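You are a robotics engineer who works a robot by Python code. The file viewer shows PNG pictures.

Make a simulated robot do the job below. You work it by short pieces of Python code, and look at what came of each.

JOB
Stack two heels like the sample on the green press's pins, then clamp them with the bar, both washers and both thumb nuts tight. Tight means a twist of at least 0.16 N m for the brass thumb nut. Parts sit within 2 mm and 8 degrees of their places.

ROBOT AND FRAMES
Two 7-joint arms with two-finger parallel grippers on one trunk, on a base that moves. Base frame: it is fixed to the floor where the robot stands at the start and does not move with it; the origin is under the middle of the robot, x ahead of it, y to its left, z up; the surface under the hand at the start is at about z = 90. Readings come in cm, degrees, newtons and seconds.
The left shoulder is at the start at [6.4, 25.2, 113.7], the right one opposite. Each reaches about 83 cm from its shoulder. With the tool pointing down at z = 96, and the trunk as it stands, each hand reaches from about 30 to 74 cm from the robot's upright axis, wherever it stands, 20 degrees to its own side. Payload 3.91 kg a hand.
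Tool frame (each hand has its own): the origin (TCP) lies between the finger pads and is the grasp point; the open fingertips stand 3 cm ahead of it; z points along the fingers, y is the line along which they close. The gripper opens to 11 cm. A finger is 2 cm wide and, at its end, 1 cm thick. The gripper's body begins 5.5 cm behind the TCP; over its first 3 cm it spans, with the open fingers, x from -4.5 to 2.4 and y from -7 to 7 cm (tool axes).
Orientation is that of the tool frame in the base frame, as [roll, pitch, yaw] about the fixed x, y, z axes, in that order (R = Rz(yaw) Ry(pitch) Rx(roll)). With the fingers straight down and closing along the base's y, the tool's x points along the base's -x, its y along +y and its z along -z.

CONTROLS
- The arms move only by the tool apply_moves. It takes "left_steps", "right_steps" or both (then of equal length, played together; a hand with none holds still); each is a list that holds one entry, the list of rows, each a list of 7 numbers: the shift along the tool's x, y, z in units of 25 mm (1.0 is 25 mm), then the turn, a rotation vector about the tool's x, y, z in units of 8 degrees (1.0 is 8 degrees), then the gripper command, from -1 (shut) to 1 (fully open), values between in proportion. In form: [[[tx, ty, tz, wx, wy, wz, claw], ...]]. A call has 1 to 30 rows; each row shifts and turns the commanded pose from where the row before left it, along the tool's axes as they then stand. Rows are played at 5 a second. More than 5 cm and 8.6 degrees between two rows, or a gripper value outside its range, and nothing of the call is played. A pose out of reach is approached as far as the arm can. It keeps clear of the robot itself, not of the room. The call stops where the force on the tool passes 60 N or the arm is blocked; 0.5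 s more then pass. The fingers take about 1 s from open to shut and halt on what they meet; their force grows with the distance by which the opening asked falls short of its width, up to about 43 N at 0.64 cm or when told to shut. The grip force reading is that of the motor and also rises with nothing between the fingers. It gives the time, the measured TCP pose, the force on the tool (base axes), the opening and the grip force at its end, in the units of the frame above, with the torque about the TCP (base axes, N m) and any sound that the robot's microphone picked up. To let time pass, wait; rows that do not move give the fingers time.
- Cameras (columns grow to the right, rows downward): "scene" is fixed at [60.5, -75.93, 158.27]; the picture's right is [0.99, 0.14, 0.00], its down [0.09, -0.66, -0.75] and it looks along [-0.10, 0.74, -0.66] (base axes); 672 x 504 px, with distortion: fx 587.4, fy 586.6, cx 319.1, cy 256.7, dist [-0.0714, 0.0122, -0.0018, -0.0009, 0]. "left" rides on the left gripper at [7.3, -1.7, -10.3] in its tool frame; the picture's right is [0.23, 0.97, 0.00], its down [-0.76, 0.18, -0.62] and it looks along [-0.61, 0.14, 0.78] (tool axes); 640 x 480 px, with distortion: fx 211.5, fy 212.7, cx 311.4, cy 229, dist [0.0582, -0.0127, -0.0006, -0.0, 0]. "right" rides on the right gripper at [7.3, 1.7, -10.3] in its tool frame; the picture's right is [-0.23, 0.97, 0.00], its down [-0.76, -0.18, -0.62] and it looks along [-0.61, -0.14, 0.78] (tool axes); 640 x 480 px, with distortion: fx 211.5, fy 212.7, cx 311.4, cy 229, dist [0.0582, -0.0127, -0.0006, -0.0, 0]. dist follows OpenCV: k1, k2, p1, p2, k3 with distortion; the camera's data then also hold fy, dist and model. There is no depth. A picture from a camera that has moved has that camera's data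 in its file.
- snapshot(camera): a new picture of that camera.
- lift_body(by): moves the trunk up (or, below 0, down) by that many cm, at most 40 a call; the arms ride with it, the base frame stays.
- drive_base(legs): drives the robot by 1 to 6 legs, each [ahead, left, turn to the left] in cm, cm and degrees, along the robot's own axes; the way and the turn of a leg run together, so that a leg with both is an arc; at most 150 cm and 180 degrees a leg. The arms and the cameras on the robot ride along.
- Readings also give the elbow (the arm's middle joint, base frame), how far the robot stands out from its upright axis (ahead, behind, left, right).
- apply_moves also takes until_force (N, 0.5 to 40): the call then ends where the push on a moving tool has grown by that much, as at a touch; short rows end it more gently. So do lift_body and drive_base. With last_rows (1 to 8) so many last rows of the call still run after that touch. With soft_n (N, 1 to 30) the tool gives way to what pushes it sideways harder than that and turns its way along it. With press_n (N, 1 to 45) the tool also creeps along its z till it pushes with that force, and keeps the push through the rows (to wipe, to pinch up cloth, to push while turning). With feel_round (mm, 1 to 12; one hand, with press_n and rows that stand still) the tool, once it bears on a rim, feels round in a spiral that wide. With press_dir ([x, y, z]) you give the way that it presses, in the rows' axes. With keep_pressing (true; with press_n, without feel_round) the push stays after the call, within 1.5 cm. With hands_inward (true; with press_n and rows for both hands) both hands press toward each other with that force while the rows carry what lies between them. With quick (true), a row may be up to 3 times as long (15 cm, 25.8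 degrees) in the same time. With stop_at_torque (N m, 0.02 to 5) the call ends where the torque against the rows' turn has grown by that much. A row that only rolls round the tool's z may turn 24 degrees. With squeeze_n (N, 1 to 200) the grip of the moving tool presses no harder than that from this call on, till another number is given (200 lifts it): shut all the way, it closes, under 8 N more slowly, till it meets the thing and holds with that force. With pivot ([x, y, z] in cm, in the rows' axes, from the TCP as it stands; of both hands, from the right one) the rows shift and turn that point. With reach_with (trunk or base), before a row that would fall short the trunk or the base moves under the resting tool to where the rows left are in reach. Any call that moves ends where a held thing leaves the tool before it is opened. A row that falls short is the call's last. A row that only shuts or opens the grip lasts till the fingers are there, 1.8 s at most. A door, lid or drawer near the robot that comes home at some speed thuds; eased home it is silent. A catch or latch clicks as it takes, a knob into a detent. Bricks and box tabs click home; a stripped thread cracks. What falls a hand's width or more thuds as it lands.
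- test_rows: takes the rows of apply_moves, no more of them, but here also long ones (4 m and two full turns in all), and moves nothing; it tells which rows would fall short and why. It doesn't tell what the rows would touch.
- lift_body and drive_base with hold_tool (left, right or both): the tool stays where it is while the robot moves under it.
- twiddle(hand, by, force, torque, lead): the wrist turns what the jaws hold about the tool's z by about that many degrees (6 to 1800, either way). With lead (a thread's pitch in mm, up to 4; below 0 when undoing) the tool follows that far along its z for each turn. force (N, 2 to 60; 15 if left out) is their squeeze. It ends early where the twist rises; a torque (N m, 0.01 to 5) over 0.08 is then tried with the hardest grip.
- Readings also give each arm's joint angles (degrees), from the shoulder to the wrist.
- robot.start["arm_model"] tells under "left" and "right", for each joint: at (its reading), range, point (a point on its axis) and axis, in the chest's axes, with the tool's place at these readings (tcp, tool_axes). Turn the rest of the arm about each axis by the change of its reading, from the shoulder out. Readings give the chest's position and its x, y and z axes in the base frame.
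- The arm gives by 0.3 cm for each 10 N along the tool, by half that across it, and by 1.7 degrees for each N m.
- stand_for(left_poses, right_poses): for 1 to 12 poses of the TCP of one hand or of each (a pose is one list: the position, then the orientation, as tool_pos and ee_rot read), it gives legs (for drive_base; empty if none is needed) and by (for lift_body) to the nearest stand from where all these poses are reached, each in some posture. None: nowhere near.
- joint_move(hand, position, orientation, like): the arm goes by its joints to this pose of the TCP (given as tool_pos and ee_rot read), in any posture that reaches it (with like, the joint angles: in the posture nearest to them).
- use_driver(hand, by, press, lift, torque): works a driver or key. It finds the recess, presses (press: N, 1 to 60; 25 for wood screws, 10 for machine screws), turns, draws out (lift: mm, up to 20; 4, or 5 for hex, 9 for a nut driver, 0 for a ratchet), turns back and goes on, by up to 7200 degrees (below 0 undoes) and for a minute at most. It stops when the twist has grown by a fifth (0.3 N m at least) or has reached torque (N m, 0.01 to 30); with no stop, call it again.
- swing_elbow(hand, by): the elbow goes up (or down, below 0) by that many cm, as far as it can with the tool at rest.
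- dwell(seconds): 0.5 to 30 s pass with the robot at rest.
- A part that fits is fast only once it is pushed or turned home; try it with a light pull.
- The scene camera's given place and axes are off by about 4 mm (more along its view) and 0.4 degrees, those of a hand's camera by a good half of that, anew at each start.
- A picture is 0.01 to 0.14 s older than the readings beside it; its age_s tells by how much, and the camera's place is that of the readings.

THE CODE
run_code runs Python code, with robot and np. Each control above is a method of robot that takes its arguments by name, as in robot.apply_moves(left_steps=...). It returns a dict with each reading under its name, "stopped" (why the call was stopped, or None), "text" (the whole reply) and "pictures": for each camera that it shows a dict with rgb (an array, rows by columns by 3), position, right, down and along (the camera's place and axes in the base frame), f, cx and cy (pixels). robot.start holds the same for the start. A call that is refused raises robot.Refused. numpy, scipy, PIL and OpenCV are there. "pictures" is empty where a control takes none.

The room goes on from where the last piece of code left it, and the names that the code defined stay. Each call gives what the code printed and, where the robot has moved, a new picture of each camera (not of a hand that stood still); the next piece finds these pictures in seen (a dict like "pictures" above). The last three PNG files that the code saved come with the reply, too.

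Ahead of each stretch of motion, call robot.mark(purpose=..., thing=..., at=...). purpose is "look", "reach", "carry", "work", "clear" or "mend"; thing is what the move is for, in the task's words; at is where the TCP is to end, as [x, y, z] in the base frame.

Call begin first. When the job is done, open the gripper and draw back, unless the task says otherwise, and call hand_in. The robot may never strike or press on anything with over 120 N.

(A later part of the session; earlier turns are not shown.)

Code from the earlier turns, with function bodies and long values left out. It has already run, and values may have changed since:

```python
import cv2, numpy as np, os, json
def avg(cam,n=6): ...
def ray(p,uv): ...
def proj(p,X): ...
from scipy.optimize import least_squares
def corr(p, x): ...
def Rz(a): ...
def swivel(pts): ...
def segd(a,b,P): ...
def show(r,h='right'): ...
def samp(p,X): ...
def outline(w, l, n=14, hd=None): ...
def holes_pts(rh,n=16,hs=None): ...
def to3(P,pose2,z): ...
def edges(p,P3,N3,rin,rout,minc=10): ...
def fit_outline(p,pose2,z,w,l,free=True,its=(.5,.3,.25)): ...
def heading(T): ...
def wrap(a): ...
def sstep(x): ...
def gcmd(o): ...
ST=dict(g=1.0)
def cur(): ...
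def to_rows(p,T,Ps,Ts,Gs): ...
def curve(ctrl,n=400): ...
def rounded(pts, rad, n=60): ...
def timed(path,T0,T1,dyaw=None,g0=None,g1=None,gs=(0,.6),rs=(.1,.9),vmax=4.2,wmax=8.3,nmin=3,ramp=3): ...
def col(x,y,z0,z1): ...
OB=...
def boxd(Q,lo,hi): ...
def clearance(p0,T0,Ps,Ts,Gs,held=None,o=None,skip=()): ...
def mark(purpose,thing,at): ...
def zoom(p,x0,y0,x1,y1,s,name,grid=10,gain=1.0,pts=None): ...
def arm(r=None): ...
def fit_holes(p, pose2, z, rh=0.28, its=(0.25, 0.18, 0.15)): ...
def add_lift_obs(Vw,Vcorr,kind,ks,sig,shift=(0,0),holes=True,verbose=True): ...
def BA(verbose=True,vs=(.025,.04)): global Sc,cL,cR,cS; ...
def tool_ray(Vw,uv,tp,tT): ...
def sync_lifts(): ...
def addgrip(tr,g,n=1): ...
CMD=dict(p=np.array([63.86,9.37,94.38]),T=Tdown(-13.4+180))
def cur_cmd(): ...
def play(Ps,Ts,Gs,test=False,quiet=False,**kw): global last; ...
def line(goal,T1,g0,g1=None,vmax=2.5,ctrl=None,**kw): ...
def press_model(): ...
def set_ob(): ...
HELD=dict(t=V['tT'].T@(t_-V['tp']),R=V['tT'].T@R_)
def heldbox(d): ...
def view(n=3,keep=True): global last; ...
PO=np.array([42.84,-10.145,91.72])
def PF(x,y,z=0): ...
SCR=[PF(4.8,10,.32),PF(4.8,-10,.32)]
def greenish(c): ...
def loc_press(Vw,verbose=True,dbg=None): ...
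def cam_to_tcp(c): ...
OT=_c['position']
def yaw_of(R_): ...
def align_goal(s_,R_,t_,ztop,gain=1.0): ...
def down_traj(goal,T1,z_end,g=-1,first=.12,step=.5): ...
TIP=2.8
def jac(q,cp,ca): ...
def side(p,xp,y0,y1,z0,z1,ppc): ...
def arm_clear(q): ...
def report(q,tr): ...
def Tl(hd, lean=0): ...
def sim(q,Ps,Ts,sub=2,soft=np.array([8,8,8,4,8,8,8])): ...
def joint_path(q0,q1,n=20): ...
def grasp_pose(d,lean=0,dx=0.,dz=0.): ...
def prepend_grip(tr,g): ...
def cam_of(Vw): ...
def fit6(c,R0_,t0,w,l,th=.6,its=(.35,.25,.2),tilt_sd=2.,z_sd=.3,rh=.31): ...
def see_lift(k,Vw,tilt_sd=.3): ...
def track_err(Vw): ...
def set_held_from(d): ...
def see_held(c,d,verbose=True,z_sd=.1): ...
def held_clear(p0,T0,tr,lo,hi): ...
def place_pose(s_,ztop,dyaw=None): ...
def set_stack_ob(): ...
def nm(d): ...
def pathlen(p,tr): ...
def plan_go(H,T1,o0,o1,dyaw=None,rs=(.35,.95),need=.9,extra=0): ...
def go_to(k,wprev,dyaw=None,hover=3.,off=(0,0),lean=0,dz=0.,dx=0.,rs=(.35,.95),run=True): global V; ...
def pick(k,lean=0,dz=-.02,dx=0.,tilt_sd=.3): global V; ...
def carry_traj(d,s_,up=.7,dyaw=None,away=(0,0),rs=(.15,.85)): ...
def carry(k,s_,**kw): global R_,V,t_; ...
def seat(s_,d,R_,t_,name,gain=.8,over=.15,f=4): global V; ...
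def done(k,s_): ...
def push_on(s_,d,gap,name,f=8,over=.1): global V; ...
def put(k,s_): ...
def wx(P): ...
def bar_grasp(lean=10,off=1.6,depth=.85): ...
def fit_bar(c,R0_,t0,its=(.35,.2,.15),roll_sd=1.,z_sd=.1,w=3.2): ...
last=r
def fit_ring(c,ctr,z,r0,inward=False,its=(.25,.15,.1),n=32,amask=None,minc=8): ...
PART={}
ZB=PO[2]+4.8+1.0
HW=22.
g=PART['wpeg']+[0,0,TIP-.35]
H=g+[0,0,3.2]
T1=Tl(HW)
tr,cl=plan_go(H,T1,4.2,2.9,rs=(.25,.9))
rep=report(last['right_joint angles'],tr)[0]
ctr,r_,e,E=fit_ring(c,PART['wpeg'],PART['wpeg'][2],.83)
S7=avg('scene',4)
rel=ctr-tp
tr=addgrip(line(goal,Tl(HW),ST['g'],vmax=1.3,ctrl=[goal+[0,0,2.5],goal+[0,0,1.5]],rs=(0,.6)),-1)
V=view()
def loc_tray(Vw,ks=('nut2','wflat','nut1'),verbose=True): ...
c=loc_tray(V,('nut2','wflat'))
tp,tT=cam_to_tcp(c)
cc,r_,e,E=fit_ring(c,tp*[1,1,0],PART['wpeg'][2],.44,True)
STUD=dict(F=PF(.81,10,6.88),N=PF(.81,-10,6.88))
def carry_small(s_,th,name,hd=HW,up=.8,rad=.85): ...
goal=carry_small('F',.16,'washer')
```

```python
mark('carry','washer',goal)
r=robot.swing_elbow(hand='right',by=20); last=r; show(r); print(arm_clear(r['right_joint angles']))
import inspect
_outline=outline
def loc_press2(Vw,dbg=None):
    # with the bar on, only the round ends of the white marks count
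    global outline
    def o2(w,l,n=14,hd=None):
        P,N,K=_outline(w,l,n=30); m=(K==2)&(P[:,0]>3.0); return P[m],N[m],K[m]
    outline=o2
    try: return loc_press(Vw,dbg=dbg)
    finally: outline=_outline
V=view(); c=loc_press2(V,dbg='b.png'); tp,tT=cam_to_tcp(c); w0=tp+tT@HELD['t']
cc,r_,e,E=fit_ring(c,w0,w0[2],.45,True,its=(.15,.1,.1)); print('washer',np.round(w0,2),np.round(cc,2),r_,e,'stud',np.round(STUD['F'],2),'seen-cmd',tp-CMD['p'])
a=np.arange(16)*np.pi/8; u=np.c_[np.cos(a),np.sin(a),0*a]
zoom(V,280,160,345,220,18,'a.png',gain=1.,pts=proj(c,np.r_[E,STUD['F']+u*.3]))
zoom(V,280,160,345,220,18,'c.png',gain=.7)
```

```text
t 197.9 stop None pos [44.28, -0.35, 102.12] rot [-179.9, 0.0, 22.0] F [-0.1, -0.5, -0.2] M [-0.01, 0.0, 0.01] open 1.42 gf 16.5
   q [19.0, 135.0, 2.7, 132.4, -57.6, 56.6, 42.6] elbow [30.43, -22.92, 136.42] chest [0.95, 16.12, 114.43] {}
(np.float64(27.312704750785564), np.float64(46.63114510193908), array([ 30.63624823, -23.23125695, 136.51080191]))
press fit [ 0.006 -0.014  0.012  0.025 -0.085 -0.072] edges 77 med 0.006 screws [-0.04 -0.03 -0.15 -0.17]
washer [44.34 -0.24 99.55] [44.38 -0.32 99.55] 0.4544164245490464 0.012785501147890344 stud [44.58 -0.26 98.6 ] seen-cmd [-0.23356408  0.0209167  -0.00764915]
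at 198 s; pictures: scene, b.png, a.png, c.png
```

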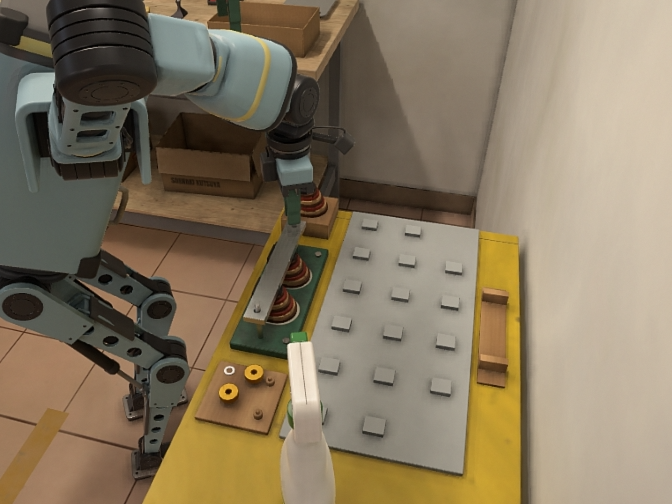

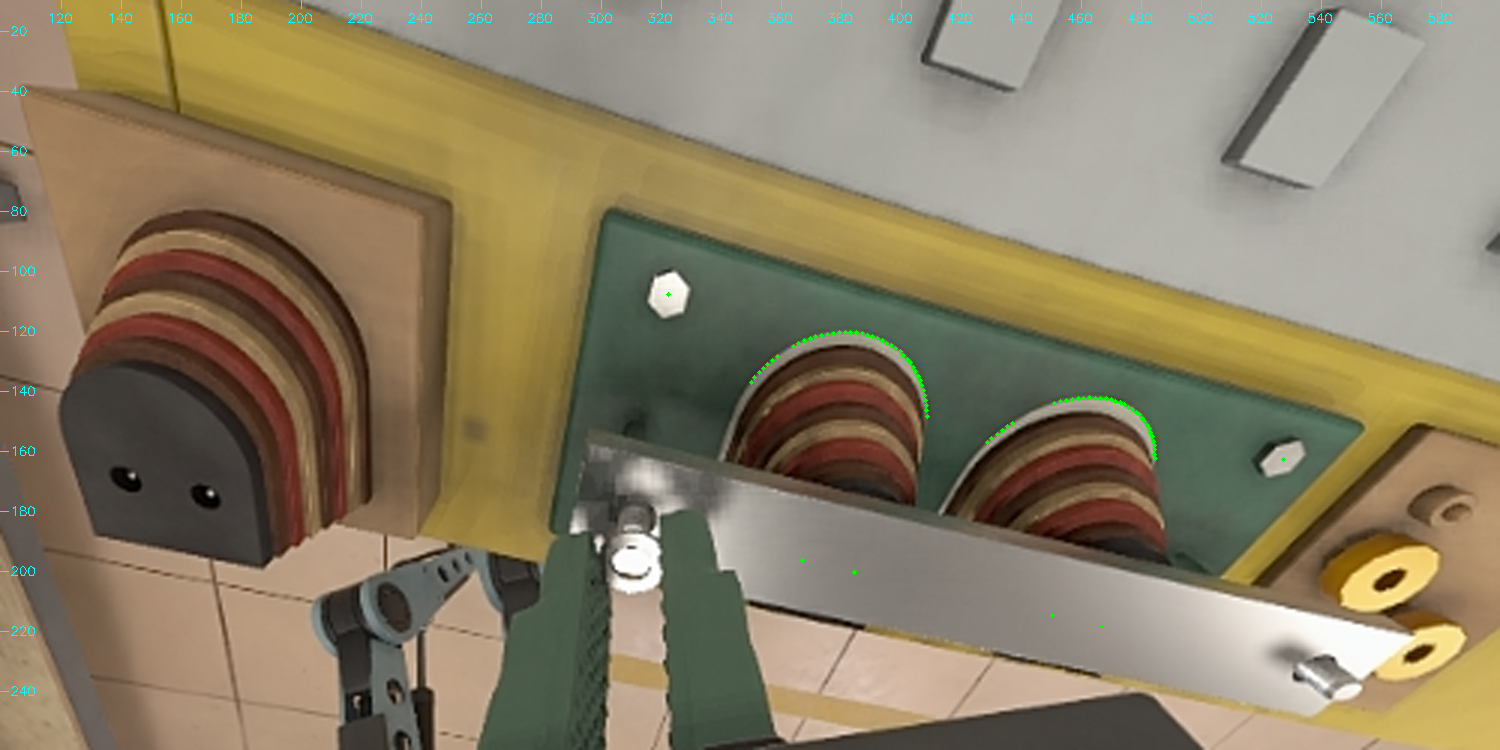

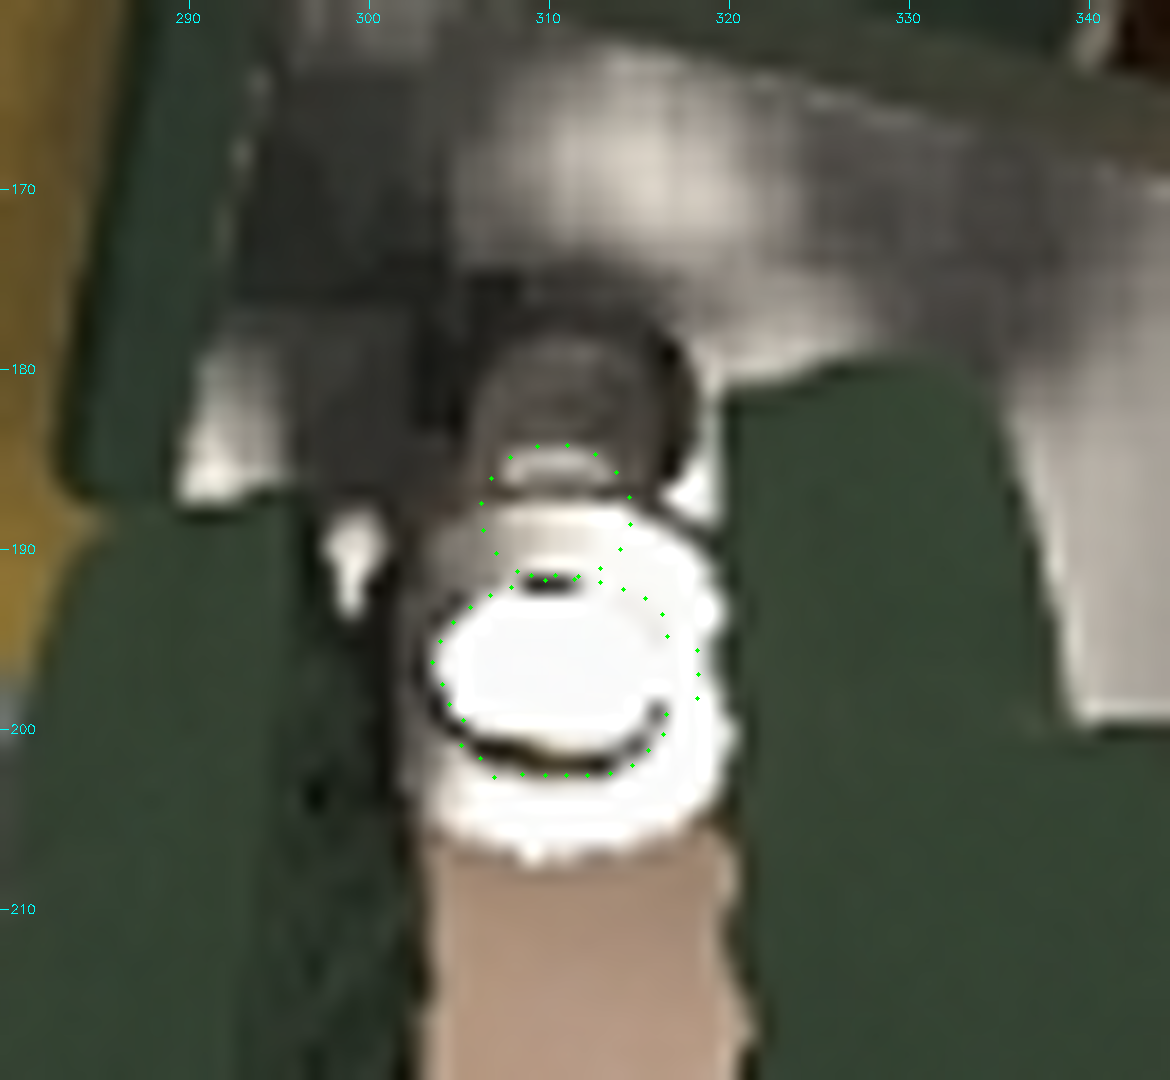

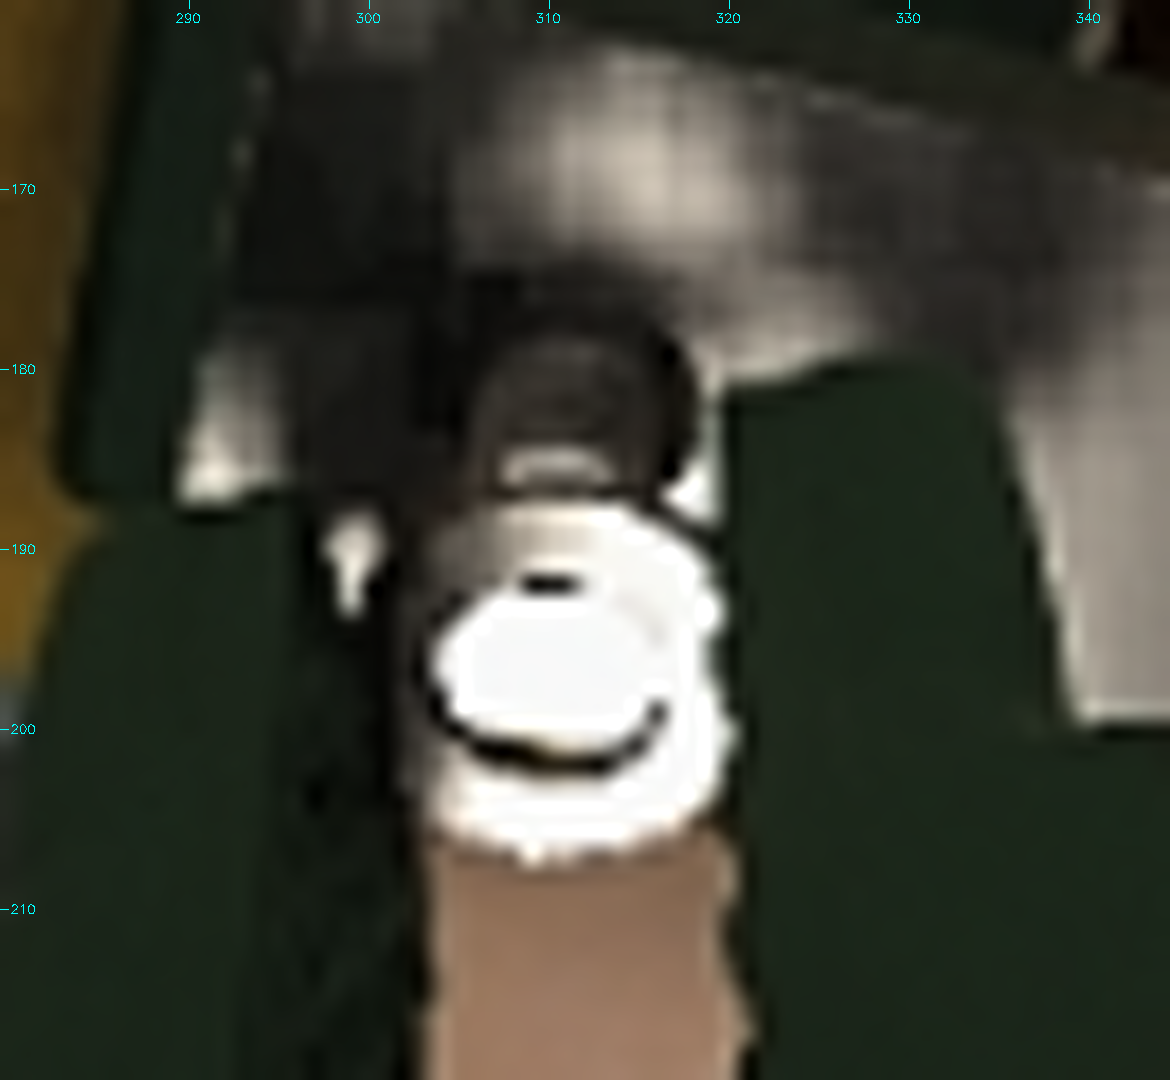

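```python
def held_px(c,px,zt):
    tp,tT=cam_to_tcp(c); d_=tT.T@ray(c,px)[0]; HELD['t']=OT+d_*(zt-OT[2])/d_[2]; return tp+tT@HELD['t']
def step_to(s_,w0,th,air,name,gain=.7,rad=.3):
    global V
    p,T=cur_cmd(); goal=p+np.r_[(STUD[s_]-w0)[:2]*gain,STUD[s_][2]+th+air-w0[2]]
    mark('carry',name,goal); r=play(*line(goal,T,-1,vmax=.4,nmin=2,ramp=1))
    V=view(); c=loc_press2(V); tp,tT=cam_to_tcp(c); w1=tp+tT@HELD['t']; print('off stud',np.round(w1-STUD[s_]-[0,0,th],2))
    zoom(V,275,160,345,225,16,'a.png',gain=.8,pts=proj(c,np.r_[STUD[s_]+u*rad,[w1]])); return w1
w0=held_px(c,(310.1,197.0),2.4); print(w0,HELD['t'])
w1=step_to('F',w0,.16,.28,'washer')
```

```text
[44.4010679  -0.27769742 99.55237548] [ 0.20966364 -0.01598987  2.4       ]
t 198.7 stop None pos [44.55, -0.41, 101.48] rot [-179.9, 0.0, 21.9] F [0.1, 0.4, -0.9] M [0.01, 0.01, -0.01] open 1.42 gf 16.7
   q [17.4, 131.6, 4.5, 132.1, -60.9, 58.7, 44.9] elbow [31.18, -24.26, 135.38] chest [0.85, 16.13, 114.43] {}
   meas-cmd [-0.02 -0.02  0.03] [ 0.09  0.04 -0.1 ]
press fit [ 0.091  0.052 -0.023  0.012 -0.093 -0.039] edges 76 med 0.004 screws [-0.07  0.01 -0.17 -0.18]
off stud [ 0.07 -0.04  0.25]
at 199 s; pictures: scene, right, a.png
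```

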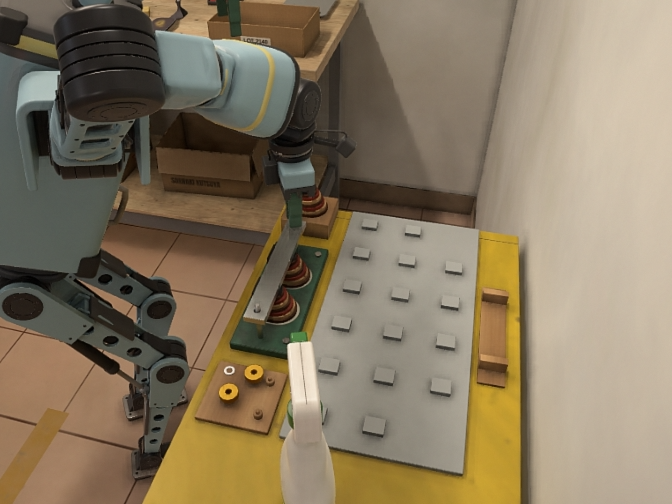

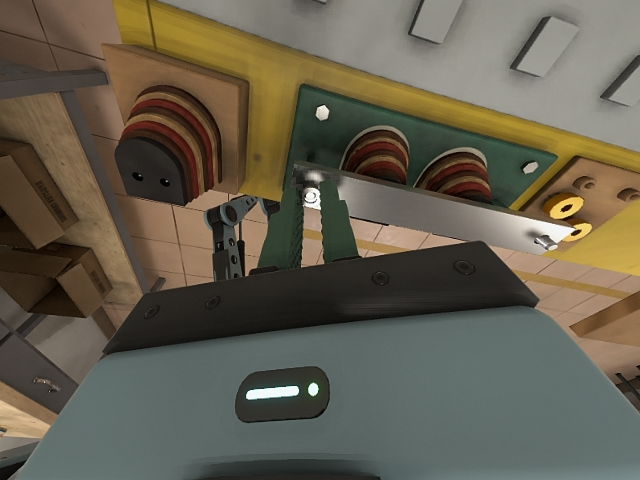

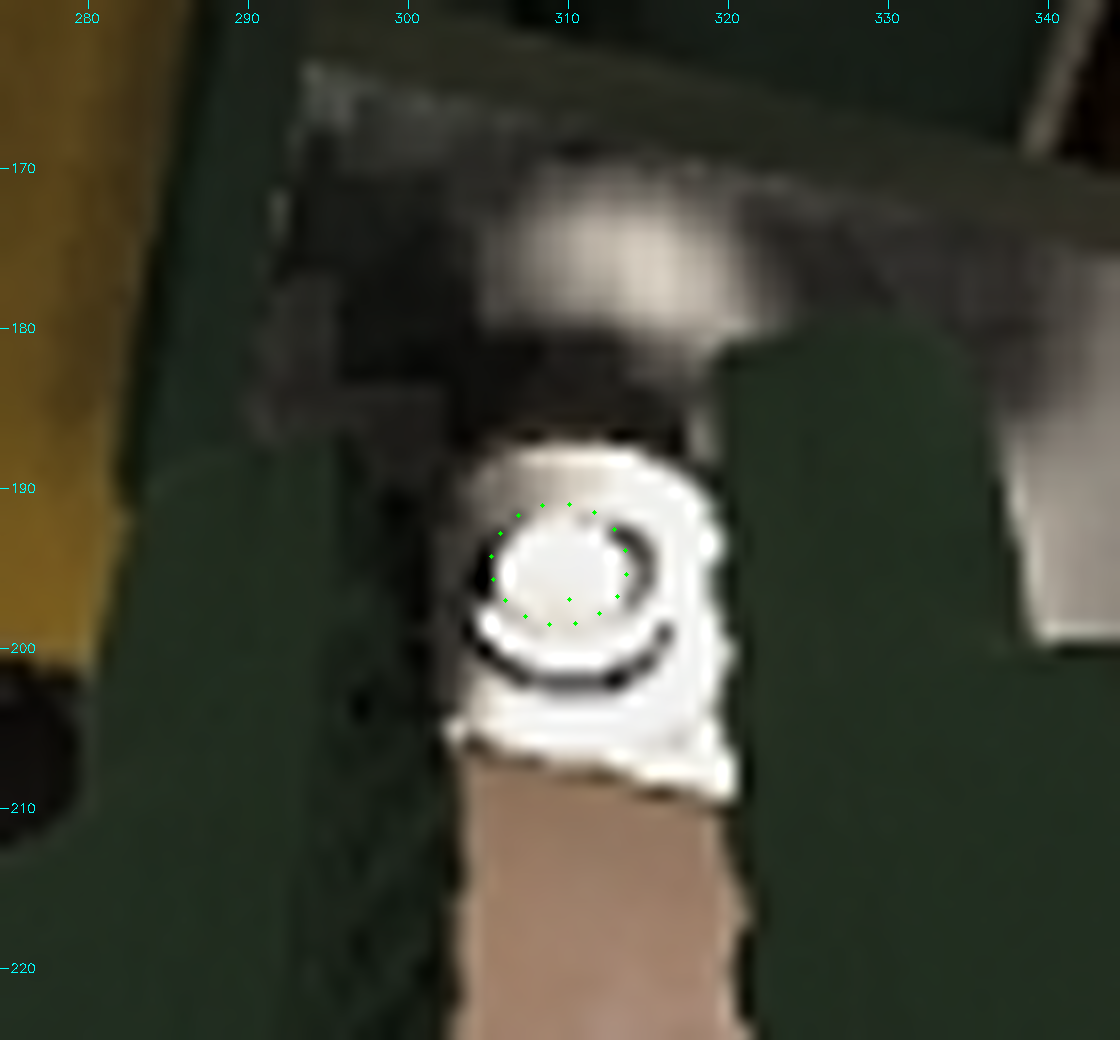

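```python
def slide(s_,w1,th,dist,name,f=3.5,gain=.4,step=.25,rad=.3):
    global V
    p,T=cur_cmd(); goal=p+np.r_[(STUD[s_]-w1)[:2]*gain,-dist]; tr=down_traj(goal,T,goal[2],first=.12,step=step); mark('carry',name,goal)
    r=robot.apply_moves(right_steps=[to_rows(p,T,*tr)],until_force=f); globals()['last']=r; show(r); CMD['p']=tr[0][-1].copy()
    V=view(); c=loc_press2(V); tp,tT=cam_to_tcp(c); w2=tp+tT@HELD['t']
    if r['stopped']: CMD['p'][2]=(tp[2]+cur()[0][2])/2
    print('off stud',np.round(w2-STUD[s_]-[0,0,th],2),'tips over bar',round(tp[2]-TIP-ZB,2))
    zoom(V,275,160,345,225,16,'a.png',gain=.8,pts=proj(c,np.r_[STUD[s_]+u*rad,[w2]])); return w2
w2=slide('F',w1,.16,1.05,'washer')
```

```text
t 200.5 stop stopped in row 5 (right hand): the force on the tool changed by as much as was asked; the commanded pose now lies on the row's line, as far along as the tool got pos [44.53, -0.35, 100.47] rot [-179.9, -0.1, 22.0] F [0.1, 1.3, 0.2] M [0.0, 0.0, 0.01] open 1.42 gf 16.9
   q [16.0, 131.6, 4.1, 132.6, -62.4, 57.1, 45.8] elbow [31.91, -24.02, 135.05] chest [0.84, 16.14, 114.43] {}
press fit [ 0.081 -0.003 -0.029  0.018 -0.109 -0.03 ] edges 76 med 0.005 screws [-0.07 -0.04 -0.15 -0.17]
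off stud [ 0.03 -0.01 -0.73] tips over bar 0.11
at 200 s; pictures: scene, right, a.png
```

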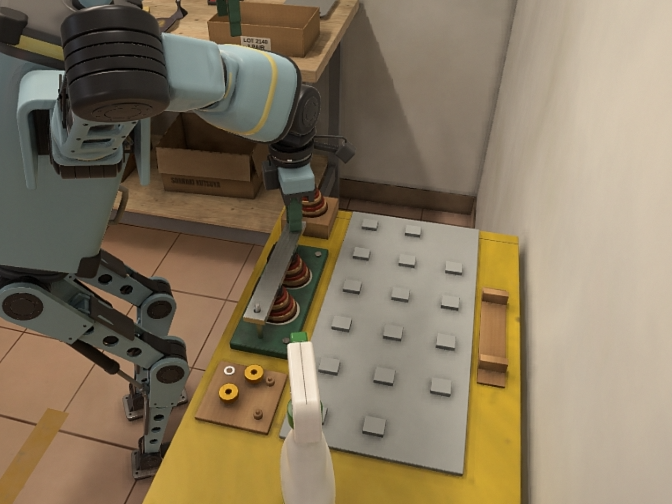

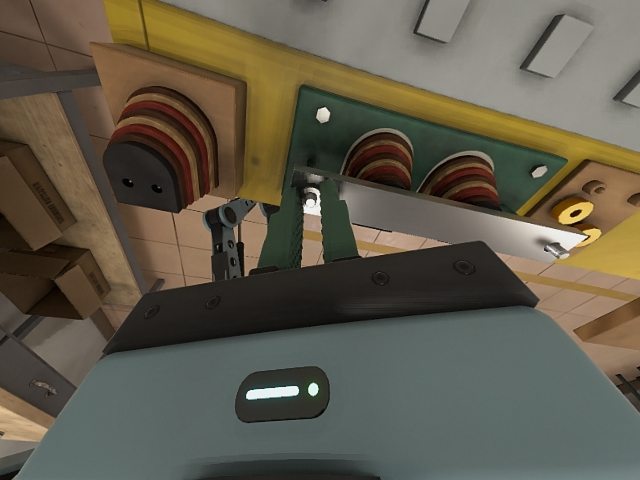

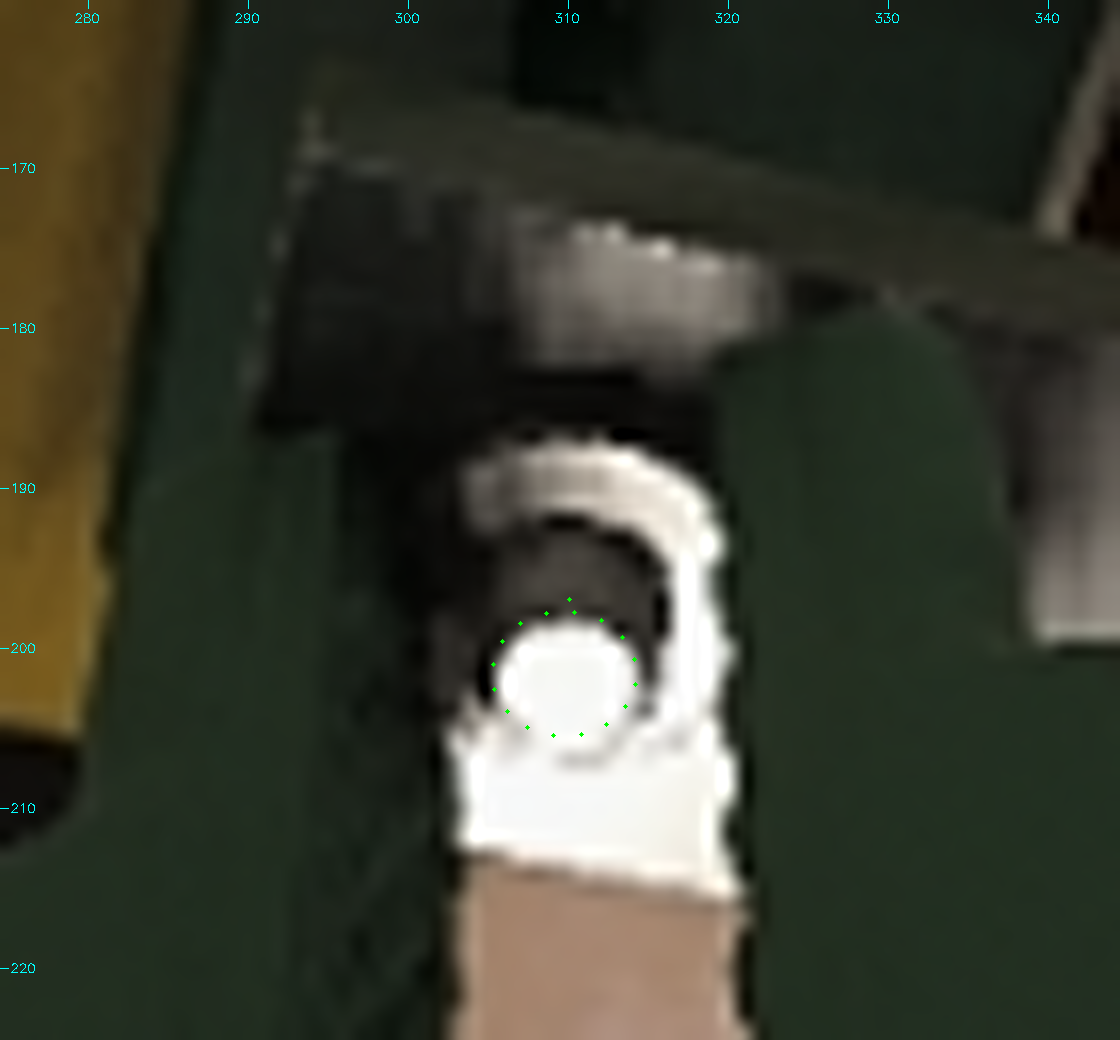

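```python
g=np.r_[PART['wflat'][:2],90.88+TIP]; H=g+[0,0,2.2]; T1=Tl(HW)
tr,cl=plan_go(H,T1,2.55,2.55); rep=report(last['right_joint angles'],tr)[0]; print(len(tr[0]),cl,play(*tr,test=True),rep,np.round(tr[0],1),clearance(H,T1,[g],[T1],[gcmd(2.55)]))
mark('reach','washer',H); r=play(*prepend_grip(tr,gcmd(2.55))); V=view(); c=loc_tray(V); tp,tT=cam_to_tcp(c)
ctr,r_,e,E=fit_ring(c,PART['wflat'],PART['wflat'][2],.79); print(ctr,r_,e,'tp',tp,'seen-cmd',tp-CMD['p'])
zoom(V,250,100,390,230,9,'a.png',gain=1.,pts=proj(c,E)); S7=avg('scene',4); zoom(S7,260,200,330,260,14,'b.png',gain=1.)
```

```text
11 {'studN': 1.3, 'studF': 0.8, 'pinsA': 3.0, 'stackA': 2.2, 'stackB': 3.9, 'bar': 0.4, 'nut1': 1.2, 'nut2': 1.2} every row is in reach bottle 13.1 sw 56 q [70, 135, -69, 129, -74, 59, 1] margin 10(j4) [[ 44.5  -0.4 101.7]
 [ 44.3  -1.7 103.8]
 [ 43.6  -5.2 105. ]
 [ 42.9  -8.9 105.2]
 [ 42.2 -12.6 104.9]
 [ 41.5 -16.2 104.1]
 [ 40.8 -19.8 102.9]
 [ 40.1 -23.  101.1]
 [ 39.7 -25.3  98.9]
 [ 39.5 -26.3  96.9]
 [ 39.5 -26.5  95.9]] {'studN': 2.5, 'bar': 1.8, 'nut1': 0.7, 'nut2': 0.9}
t 203.3 stop None pos [39.16, -26.3, 95.94] rot [-179.8, 0.0, 22.0] F [0.2, 1.0, -0.9] M [0.0, -0.04, 0.01] open 2.52 gf 0.0
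   q [69.2, 135.3, -69.4, 129.5, -73.0, 58.2, 1.3] elbow [13.56, -34.18, 130.44] chest [0.84, 16.14, 114.45] {}
   meas-cmd [-0.31  0.17  0.06] [0.19 0.07 0.  ]
tray fit 4 [-0.04 -0.05 -0.03] [ 0.2  0.2 -0.2 -0.3 -0.1  0.   0.  -0. ]
[ 39.45105778 -26.49322995  91.02414316] 0.7733863766046829 0.005626795250743832 tp [ 39.12369732 -26.38972488  95.86198769] seen-cmd [-0.34603157  0.08171177 -0.01801231]
at 203 s; pictures: scene, right, a.png, b.png
```

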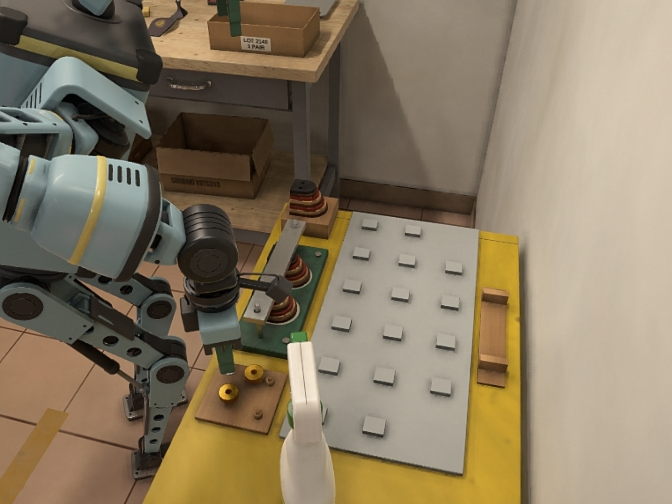

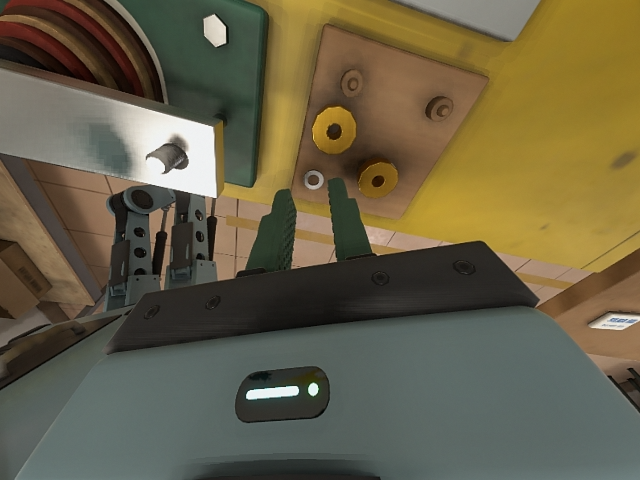

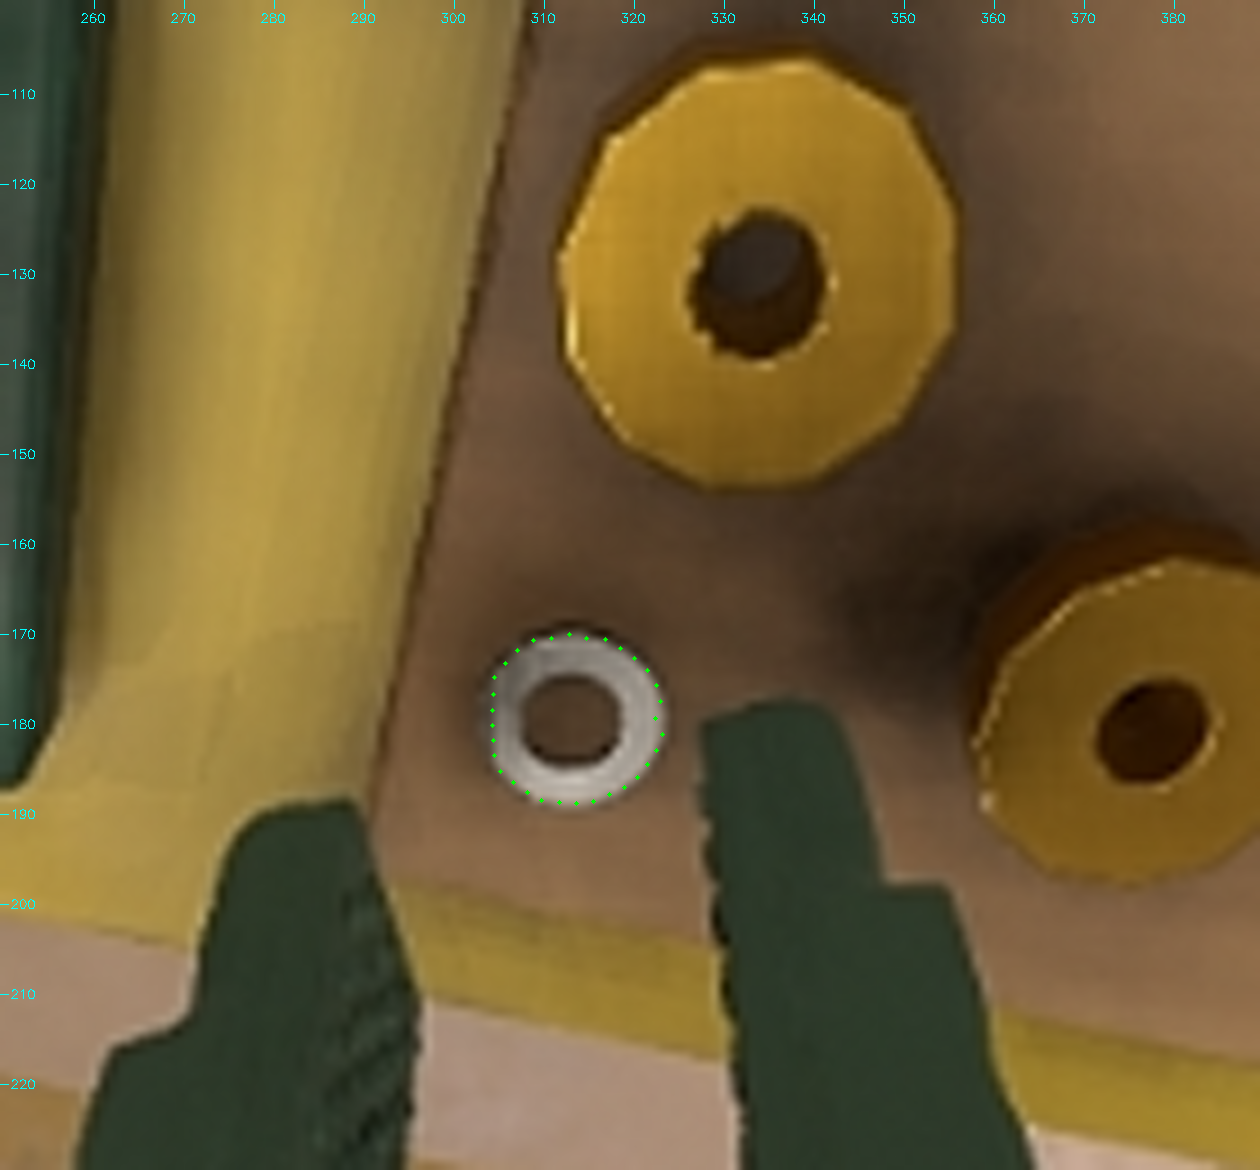

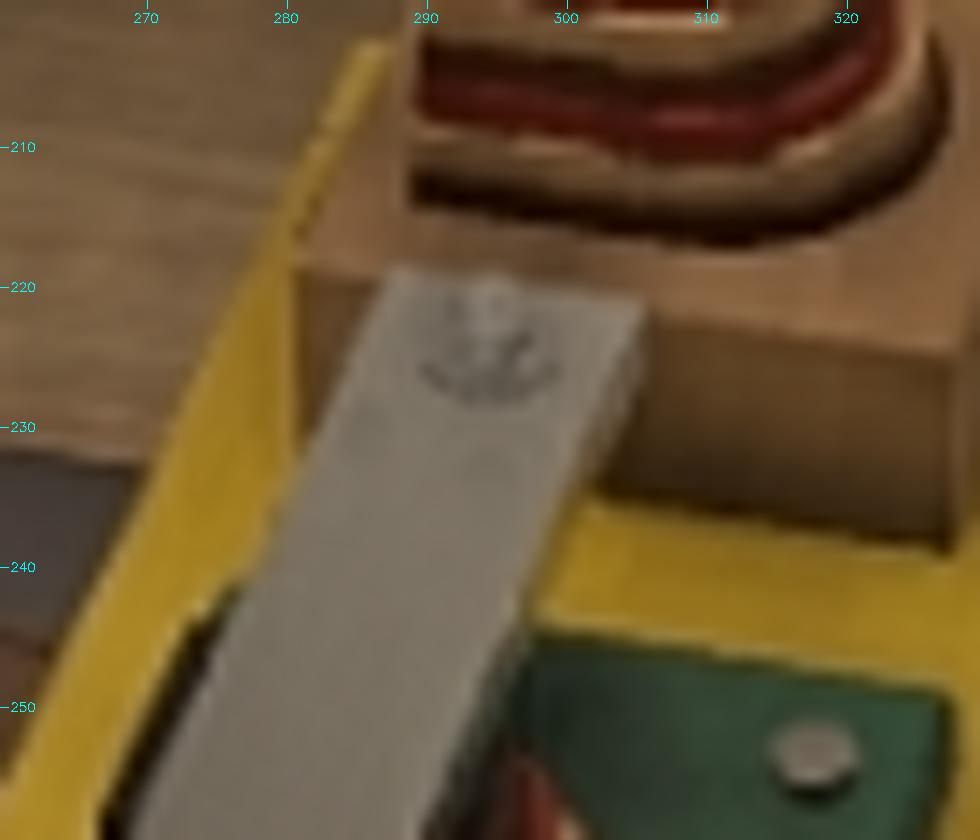

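```python
rel=ctr-tp; p,T=cur_cmd(); goal=np.r_[p[:2]+rel[:2]*.7,90.86+TIP]
tr=down_traj(goal,T,goal[2]-.3,g=ST['g'],first=.4,step=.35); mark('reach','washer',goal)
r=robot.apply_moves(right_steps=[to_rows(p,T,*tr)],until_force=4); last=r; show(r); CMD['p']=tr[0][-1].copy()
V=view(); c=loc_tray(V,('nut2','nut1')); tp,tT=cam_to_tcp(c)
if r['stopped']: CMD['p'][2]=(tp[2]+cur()[0][2])/2
ctr,r_,e,E=fit_ring(c,PART['wflat'],PART['wflat'][2],.44,True); print('in tool',tT.T@(ctr-tp),'tp',tp)
zoom(V,270,160,350,230,14,'a.png',gain=1.4)
```

```text
t 205.6 stop stopped in row 8 (right hand): the force on the tool changed by as much as was asked; the commanded pose now lies on the row's line, as far along as the tool got pos [39.6, -26.43, 93.74] rot [-179.9, 0.0, 22.0] F [-0.5, 0.4, 0.5] M [-0.03, -0.01, -0.05] open 2.52 gf 0.5
   q [67.8, 132.8, -71.7, 128.8, -75.9, 55.1, 2.8] elbow [15.11, -34.77, 129.68] chest [0.83, 16.15, 114.44] {}
tray fit 3 [-0.04 -0.09  0.02] [ 0.2  0.1 -0.1 -0.1  0.  -0. ]
in tool [-0.03117939 -0.08496944  2.72972056] tp [ 39.49649289 -26.52833188  93.7539323 ]
at 206 s; pictures: scene, right, a.png
```

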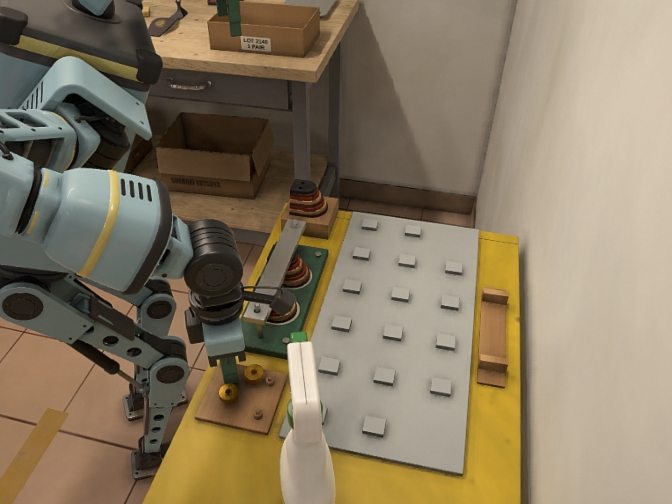

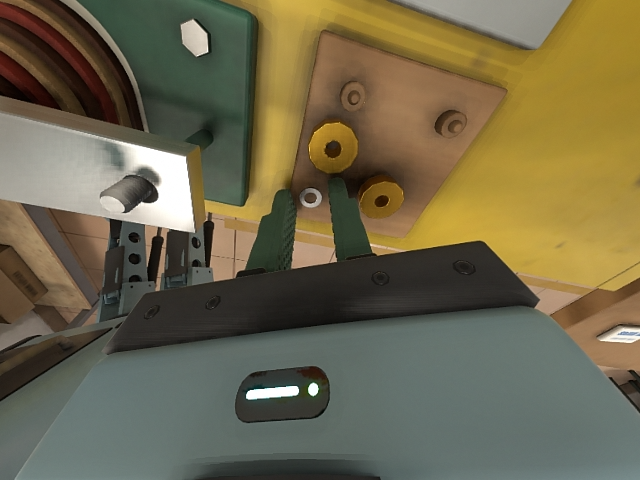

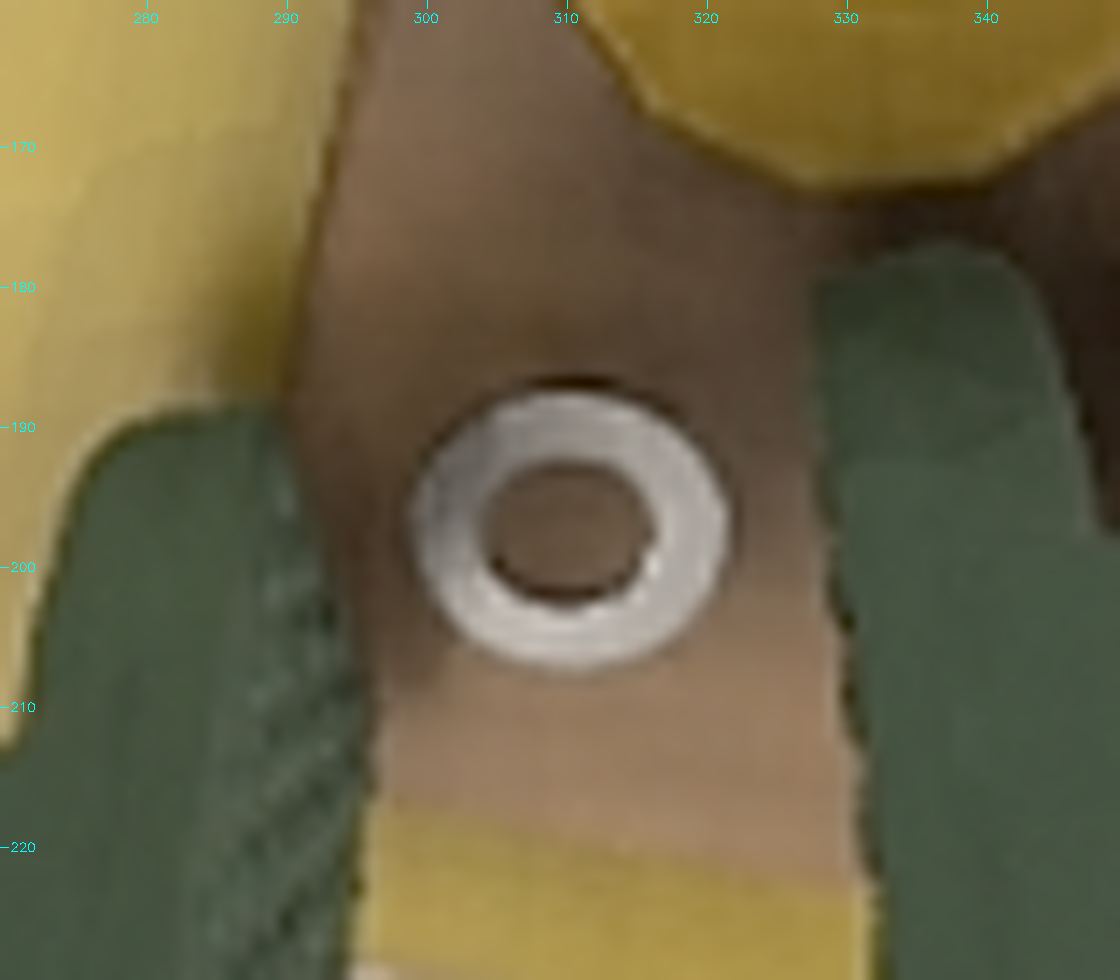

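```python
import inspect
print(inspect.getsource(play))
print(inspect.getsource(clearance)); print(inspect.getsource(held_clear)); print(OB)
print(cur(), last['right_contact_force'])
V=view(); zoom(V,250,140,370,260,8,'a.png',gain=.8)
```

```text
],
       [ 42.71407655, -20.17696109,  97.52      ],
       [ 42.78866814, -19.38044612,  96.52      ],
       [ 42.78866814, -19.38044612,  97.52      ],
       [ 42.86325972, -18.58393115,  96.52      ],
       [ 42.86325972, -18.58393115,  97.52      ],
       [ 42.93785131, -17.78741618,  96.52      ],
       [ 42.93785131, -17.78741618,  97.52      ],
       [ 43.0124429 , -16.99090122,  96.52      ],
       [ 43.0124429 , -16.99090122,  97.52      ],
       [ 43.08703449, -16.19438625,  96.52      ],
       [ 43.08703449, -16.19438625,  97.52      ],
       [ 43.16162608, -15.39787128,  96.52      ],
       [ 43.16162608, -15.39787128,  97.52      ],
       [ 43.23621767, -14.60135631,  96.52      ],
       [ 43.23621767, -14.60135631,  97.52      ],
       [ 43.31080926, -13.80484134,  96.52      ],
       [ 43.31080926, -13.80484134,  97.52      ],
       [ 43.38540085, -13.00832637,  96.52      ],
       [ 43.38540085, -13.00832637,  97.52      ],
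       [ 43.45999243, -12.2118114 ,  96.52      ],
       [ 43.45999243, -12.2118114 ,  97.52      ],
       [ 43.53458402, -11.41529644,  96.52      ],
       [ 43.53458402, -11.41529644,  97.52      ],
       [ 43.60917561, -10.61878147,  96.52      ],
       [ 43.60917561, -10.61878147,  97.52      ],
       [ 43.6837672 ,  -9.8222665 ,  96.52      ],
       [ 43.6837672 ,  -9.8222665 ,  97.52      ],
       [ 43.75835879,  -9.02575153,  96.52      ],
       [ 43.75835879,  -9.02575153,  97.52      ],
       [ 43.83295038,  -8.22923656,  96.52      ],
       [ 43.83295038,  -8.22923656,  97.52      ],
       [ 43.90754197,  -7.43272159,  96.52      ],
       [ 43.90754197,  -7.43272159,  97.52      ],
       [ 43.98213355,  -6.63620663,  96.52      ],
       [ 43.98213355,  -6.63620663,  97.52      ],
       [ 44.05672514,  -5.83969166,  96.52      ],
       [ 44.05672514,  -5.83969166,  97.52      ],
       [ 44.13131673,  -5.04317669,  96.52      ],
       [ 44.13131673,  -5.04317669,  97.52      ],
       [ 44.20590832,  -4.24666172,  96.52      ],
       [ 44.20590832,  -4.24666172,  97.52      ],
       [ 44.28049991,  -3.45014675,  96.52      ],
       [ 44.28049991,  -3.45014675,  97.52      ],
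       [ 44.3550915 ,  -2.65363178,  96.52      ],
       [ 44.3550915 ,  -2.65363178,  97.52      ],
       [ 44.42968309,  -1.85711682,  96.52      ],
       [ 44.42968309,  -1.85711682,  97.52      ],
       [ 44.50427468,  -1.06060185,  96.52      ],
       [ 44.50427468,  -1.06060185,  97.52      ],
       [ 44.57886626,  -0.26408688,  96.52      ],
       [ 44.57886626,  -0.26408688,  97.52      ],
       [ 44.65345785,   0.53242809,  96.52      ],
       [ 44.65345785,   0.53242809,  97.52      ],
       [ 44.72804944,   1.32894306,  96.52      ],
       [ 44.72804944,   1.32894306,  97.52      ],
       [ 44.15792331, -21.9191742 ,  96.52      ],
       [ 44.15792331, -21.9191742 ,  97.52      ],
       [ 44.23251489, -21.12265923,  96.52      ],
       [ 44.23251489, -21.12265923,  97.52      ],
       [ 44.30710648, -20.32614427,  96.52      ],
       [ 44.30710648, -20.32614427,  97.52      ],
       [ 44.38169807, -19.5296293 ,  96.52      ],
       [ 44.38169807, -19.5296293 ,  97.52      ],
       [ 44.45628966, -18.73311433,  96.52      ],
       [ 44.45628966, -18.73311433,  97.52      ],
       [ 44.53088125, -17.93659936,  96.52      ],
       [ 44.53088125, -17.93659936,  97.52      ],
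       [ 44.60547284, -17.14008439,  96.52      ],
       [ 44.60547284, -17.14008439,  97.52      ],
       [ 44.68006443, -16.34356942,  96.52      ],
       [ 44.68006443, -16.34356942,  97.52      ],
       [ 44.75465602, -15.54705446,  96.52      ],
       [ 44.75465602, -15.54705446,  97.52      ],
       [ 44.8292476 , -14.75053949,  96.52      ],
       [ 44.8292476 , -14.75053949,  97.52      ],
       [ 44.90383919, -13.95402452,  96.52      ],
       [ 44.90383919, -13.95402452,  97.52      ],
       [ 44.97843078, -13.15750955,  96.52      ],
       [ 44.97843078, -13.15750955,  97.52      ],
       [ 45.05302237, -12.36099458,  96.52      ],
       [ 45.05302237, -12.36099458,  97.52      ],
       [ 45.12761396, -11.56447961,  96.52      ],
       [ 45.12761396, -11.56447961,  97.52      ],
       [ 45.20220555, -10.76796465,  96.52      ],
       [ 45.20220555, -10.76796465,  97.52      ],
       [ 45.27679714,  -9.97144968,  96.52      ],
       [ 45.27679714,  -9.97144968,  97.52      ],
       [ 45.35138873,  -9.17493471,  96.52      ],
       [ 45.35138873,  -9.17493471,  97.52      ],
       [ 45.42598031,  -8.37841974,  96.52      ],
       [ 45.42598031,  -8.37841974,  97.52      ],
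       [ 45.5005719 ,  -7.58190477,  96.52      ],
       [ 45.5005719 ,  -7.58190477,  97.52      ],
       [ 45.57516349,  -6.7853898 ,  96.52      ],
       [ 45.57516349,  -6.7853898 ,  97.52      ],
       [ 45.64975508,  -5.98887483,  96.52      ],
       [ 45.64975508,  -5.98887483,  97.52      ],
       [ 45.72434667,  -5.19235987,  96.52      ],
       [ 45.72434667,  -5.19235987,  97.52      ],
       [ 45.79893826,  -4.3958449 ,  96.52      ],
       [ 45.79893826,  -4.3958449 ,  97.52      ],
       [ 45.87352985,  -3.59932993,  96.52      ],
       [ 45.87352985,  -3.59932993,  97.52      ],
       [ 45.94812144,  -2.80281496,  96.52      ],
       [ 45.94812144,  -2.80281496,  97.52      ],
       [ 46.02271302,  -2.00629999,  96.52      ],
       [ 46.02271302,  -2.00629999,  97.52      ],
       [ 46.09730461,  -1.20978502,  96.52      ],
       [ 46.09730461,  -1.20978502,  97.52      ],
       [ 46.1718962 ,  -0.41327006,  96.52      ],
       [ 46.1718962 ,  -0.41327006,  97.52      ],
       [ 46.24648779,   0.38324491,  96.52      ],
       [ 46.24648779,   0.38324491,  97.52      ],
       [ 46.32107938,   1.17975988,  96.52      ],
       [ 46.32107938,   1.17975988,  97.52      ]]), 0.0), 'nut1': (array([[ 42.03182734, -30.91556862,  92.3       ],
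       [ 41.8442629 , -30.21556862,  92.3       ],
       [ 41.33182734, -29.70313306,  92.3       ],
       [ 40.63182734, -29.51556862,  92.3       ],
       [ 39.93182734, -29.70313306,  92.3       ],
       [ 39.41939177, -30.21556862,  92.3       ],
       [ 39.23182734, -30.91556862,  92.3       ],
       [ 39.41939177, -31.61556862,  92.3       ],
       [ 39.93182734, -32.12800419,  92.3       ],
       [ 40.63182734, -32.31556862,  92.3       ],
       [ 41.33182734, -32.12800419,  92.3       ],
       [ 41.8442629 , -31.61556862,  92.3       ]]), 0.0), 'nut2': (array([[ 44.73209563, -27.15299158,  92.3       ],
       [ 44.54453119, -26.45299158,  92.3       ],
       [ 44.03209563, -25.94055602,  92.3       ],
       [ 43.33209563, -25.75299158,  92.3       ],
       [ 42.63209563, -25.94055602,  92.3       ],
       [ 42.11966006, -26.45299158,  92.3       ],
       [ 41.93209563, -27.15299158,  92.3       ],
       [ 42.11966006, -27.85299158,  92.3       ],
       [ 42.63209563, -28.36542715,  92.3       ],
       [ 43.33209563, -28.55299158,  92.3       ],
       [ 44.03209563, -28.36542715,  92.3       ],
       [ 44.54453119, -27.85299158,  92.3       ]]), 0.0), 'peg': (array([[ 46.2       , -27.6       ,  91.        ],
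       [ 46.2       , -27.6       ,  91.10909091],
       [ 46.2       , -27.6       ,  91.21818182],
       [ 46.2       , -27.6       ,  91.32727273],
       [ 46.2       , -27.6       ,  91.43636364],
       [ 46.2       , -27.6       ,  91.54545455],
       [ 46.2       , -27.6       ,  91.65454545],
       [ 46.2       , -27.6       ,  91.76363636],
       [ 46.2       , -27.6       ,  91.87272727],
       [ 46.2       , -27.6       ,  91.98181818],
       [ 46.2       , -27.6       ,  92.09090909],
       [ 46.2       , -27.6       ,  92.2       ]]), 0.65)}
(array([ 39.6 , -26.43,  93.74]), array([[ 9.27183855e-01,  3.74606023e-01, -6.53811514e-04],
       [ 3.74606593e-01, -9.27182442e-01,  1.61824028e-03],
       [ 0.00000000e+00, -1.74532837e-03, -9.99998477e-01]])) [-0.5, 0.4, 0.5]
at 206 s; pictures: a.png
```

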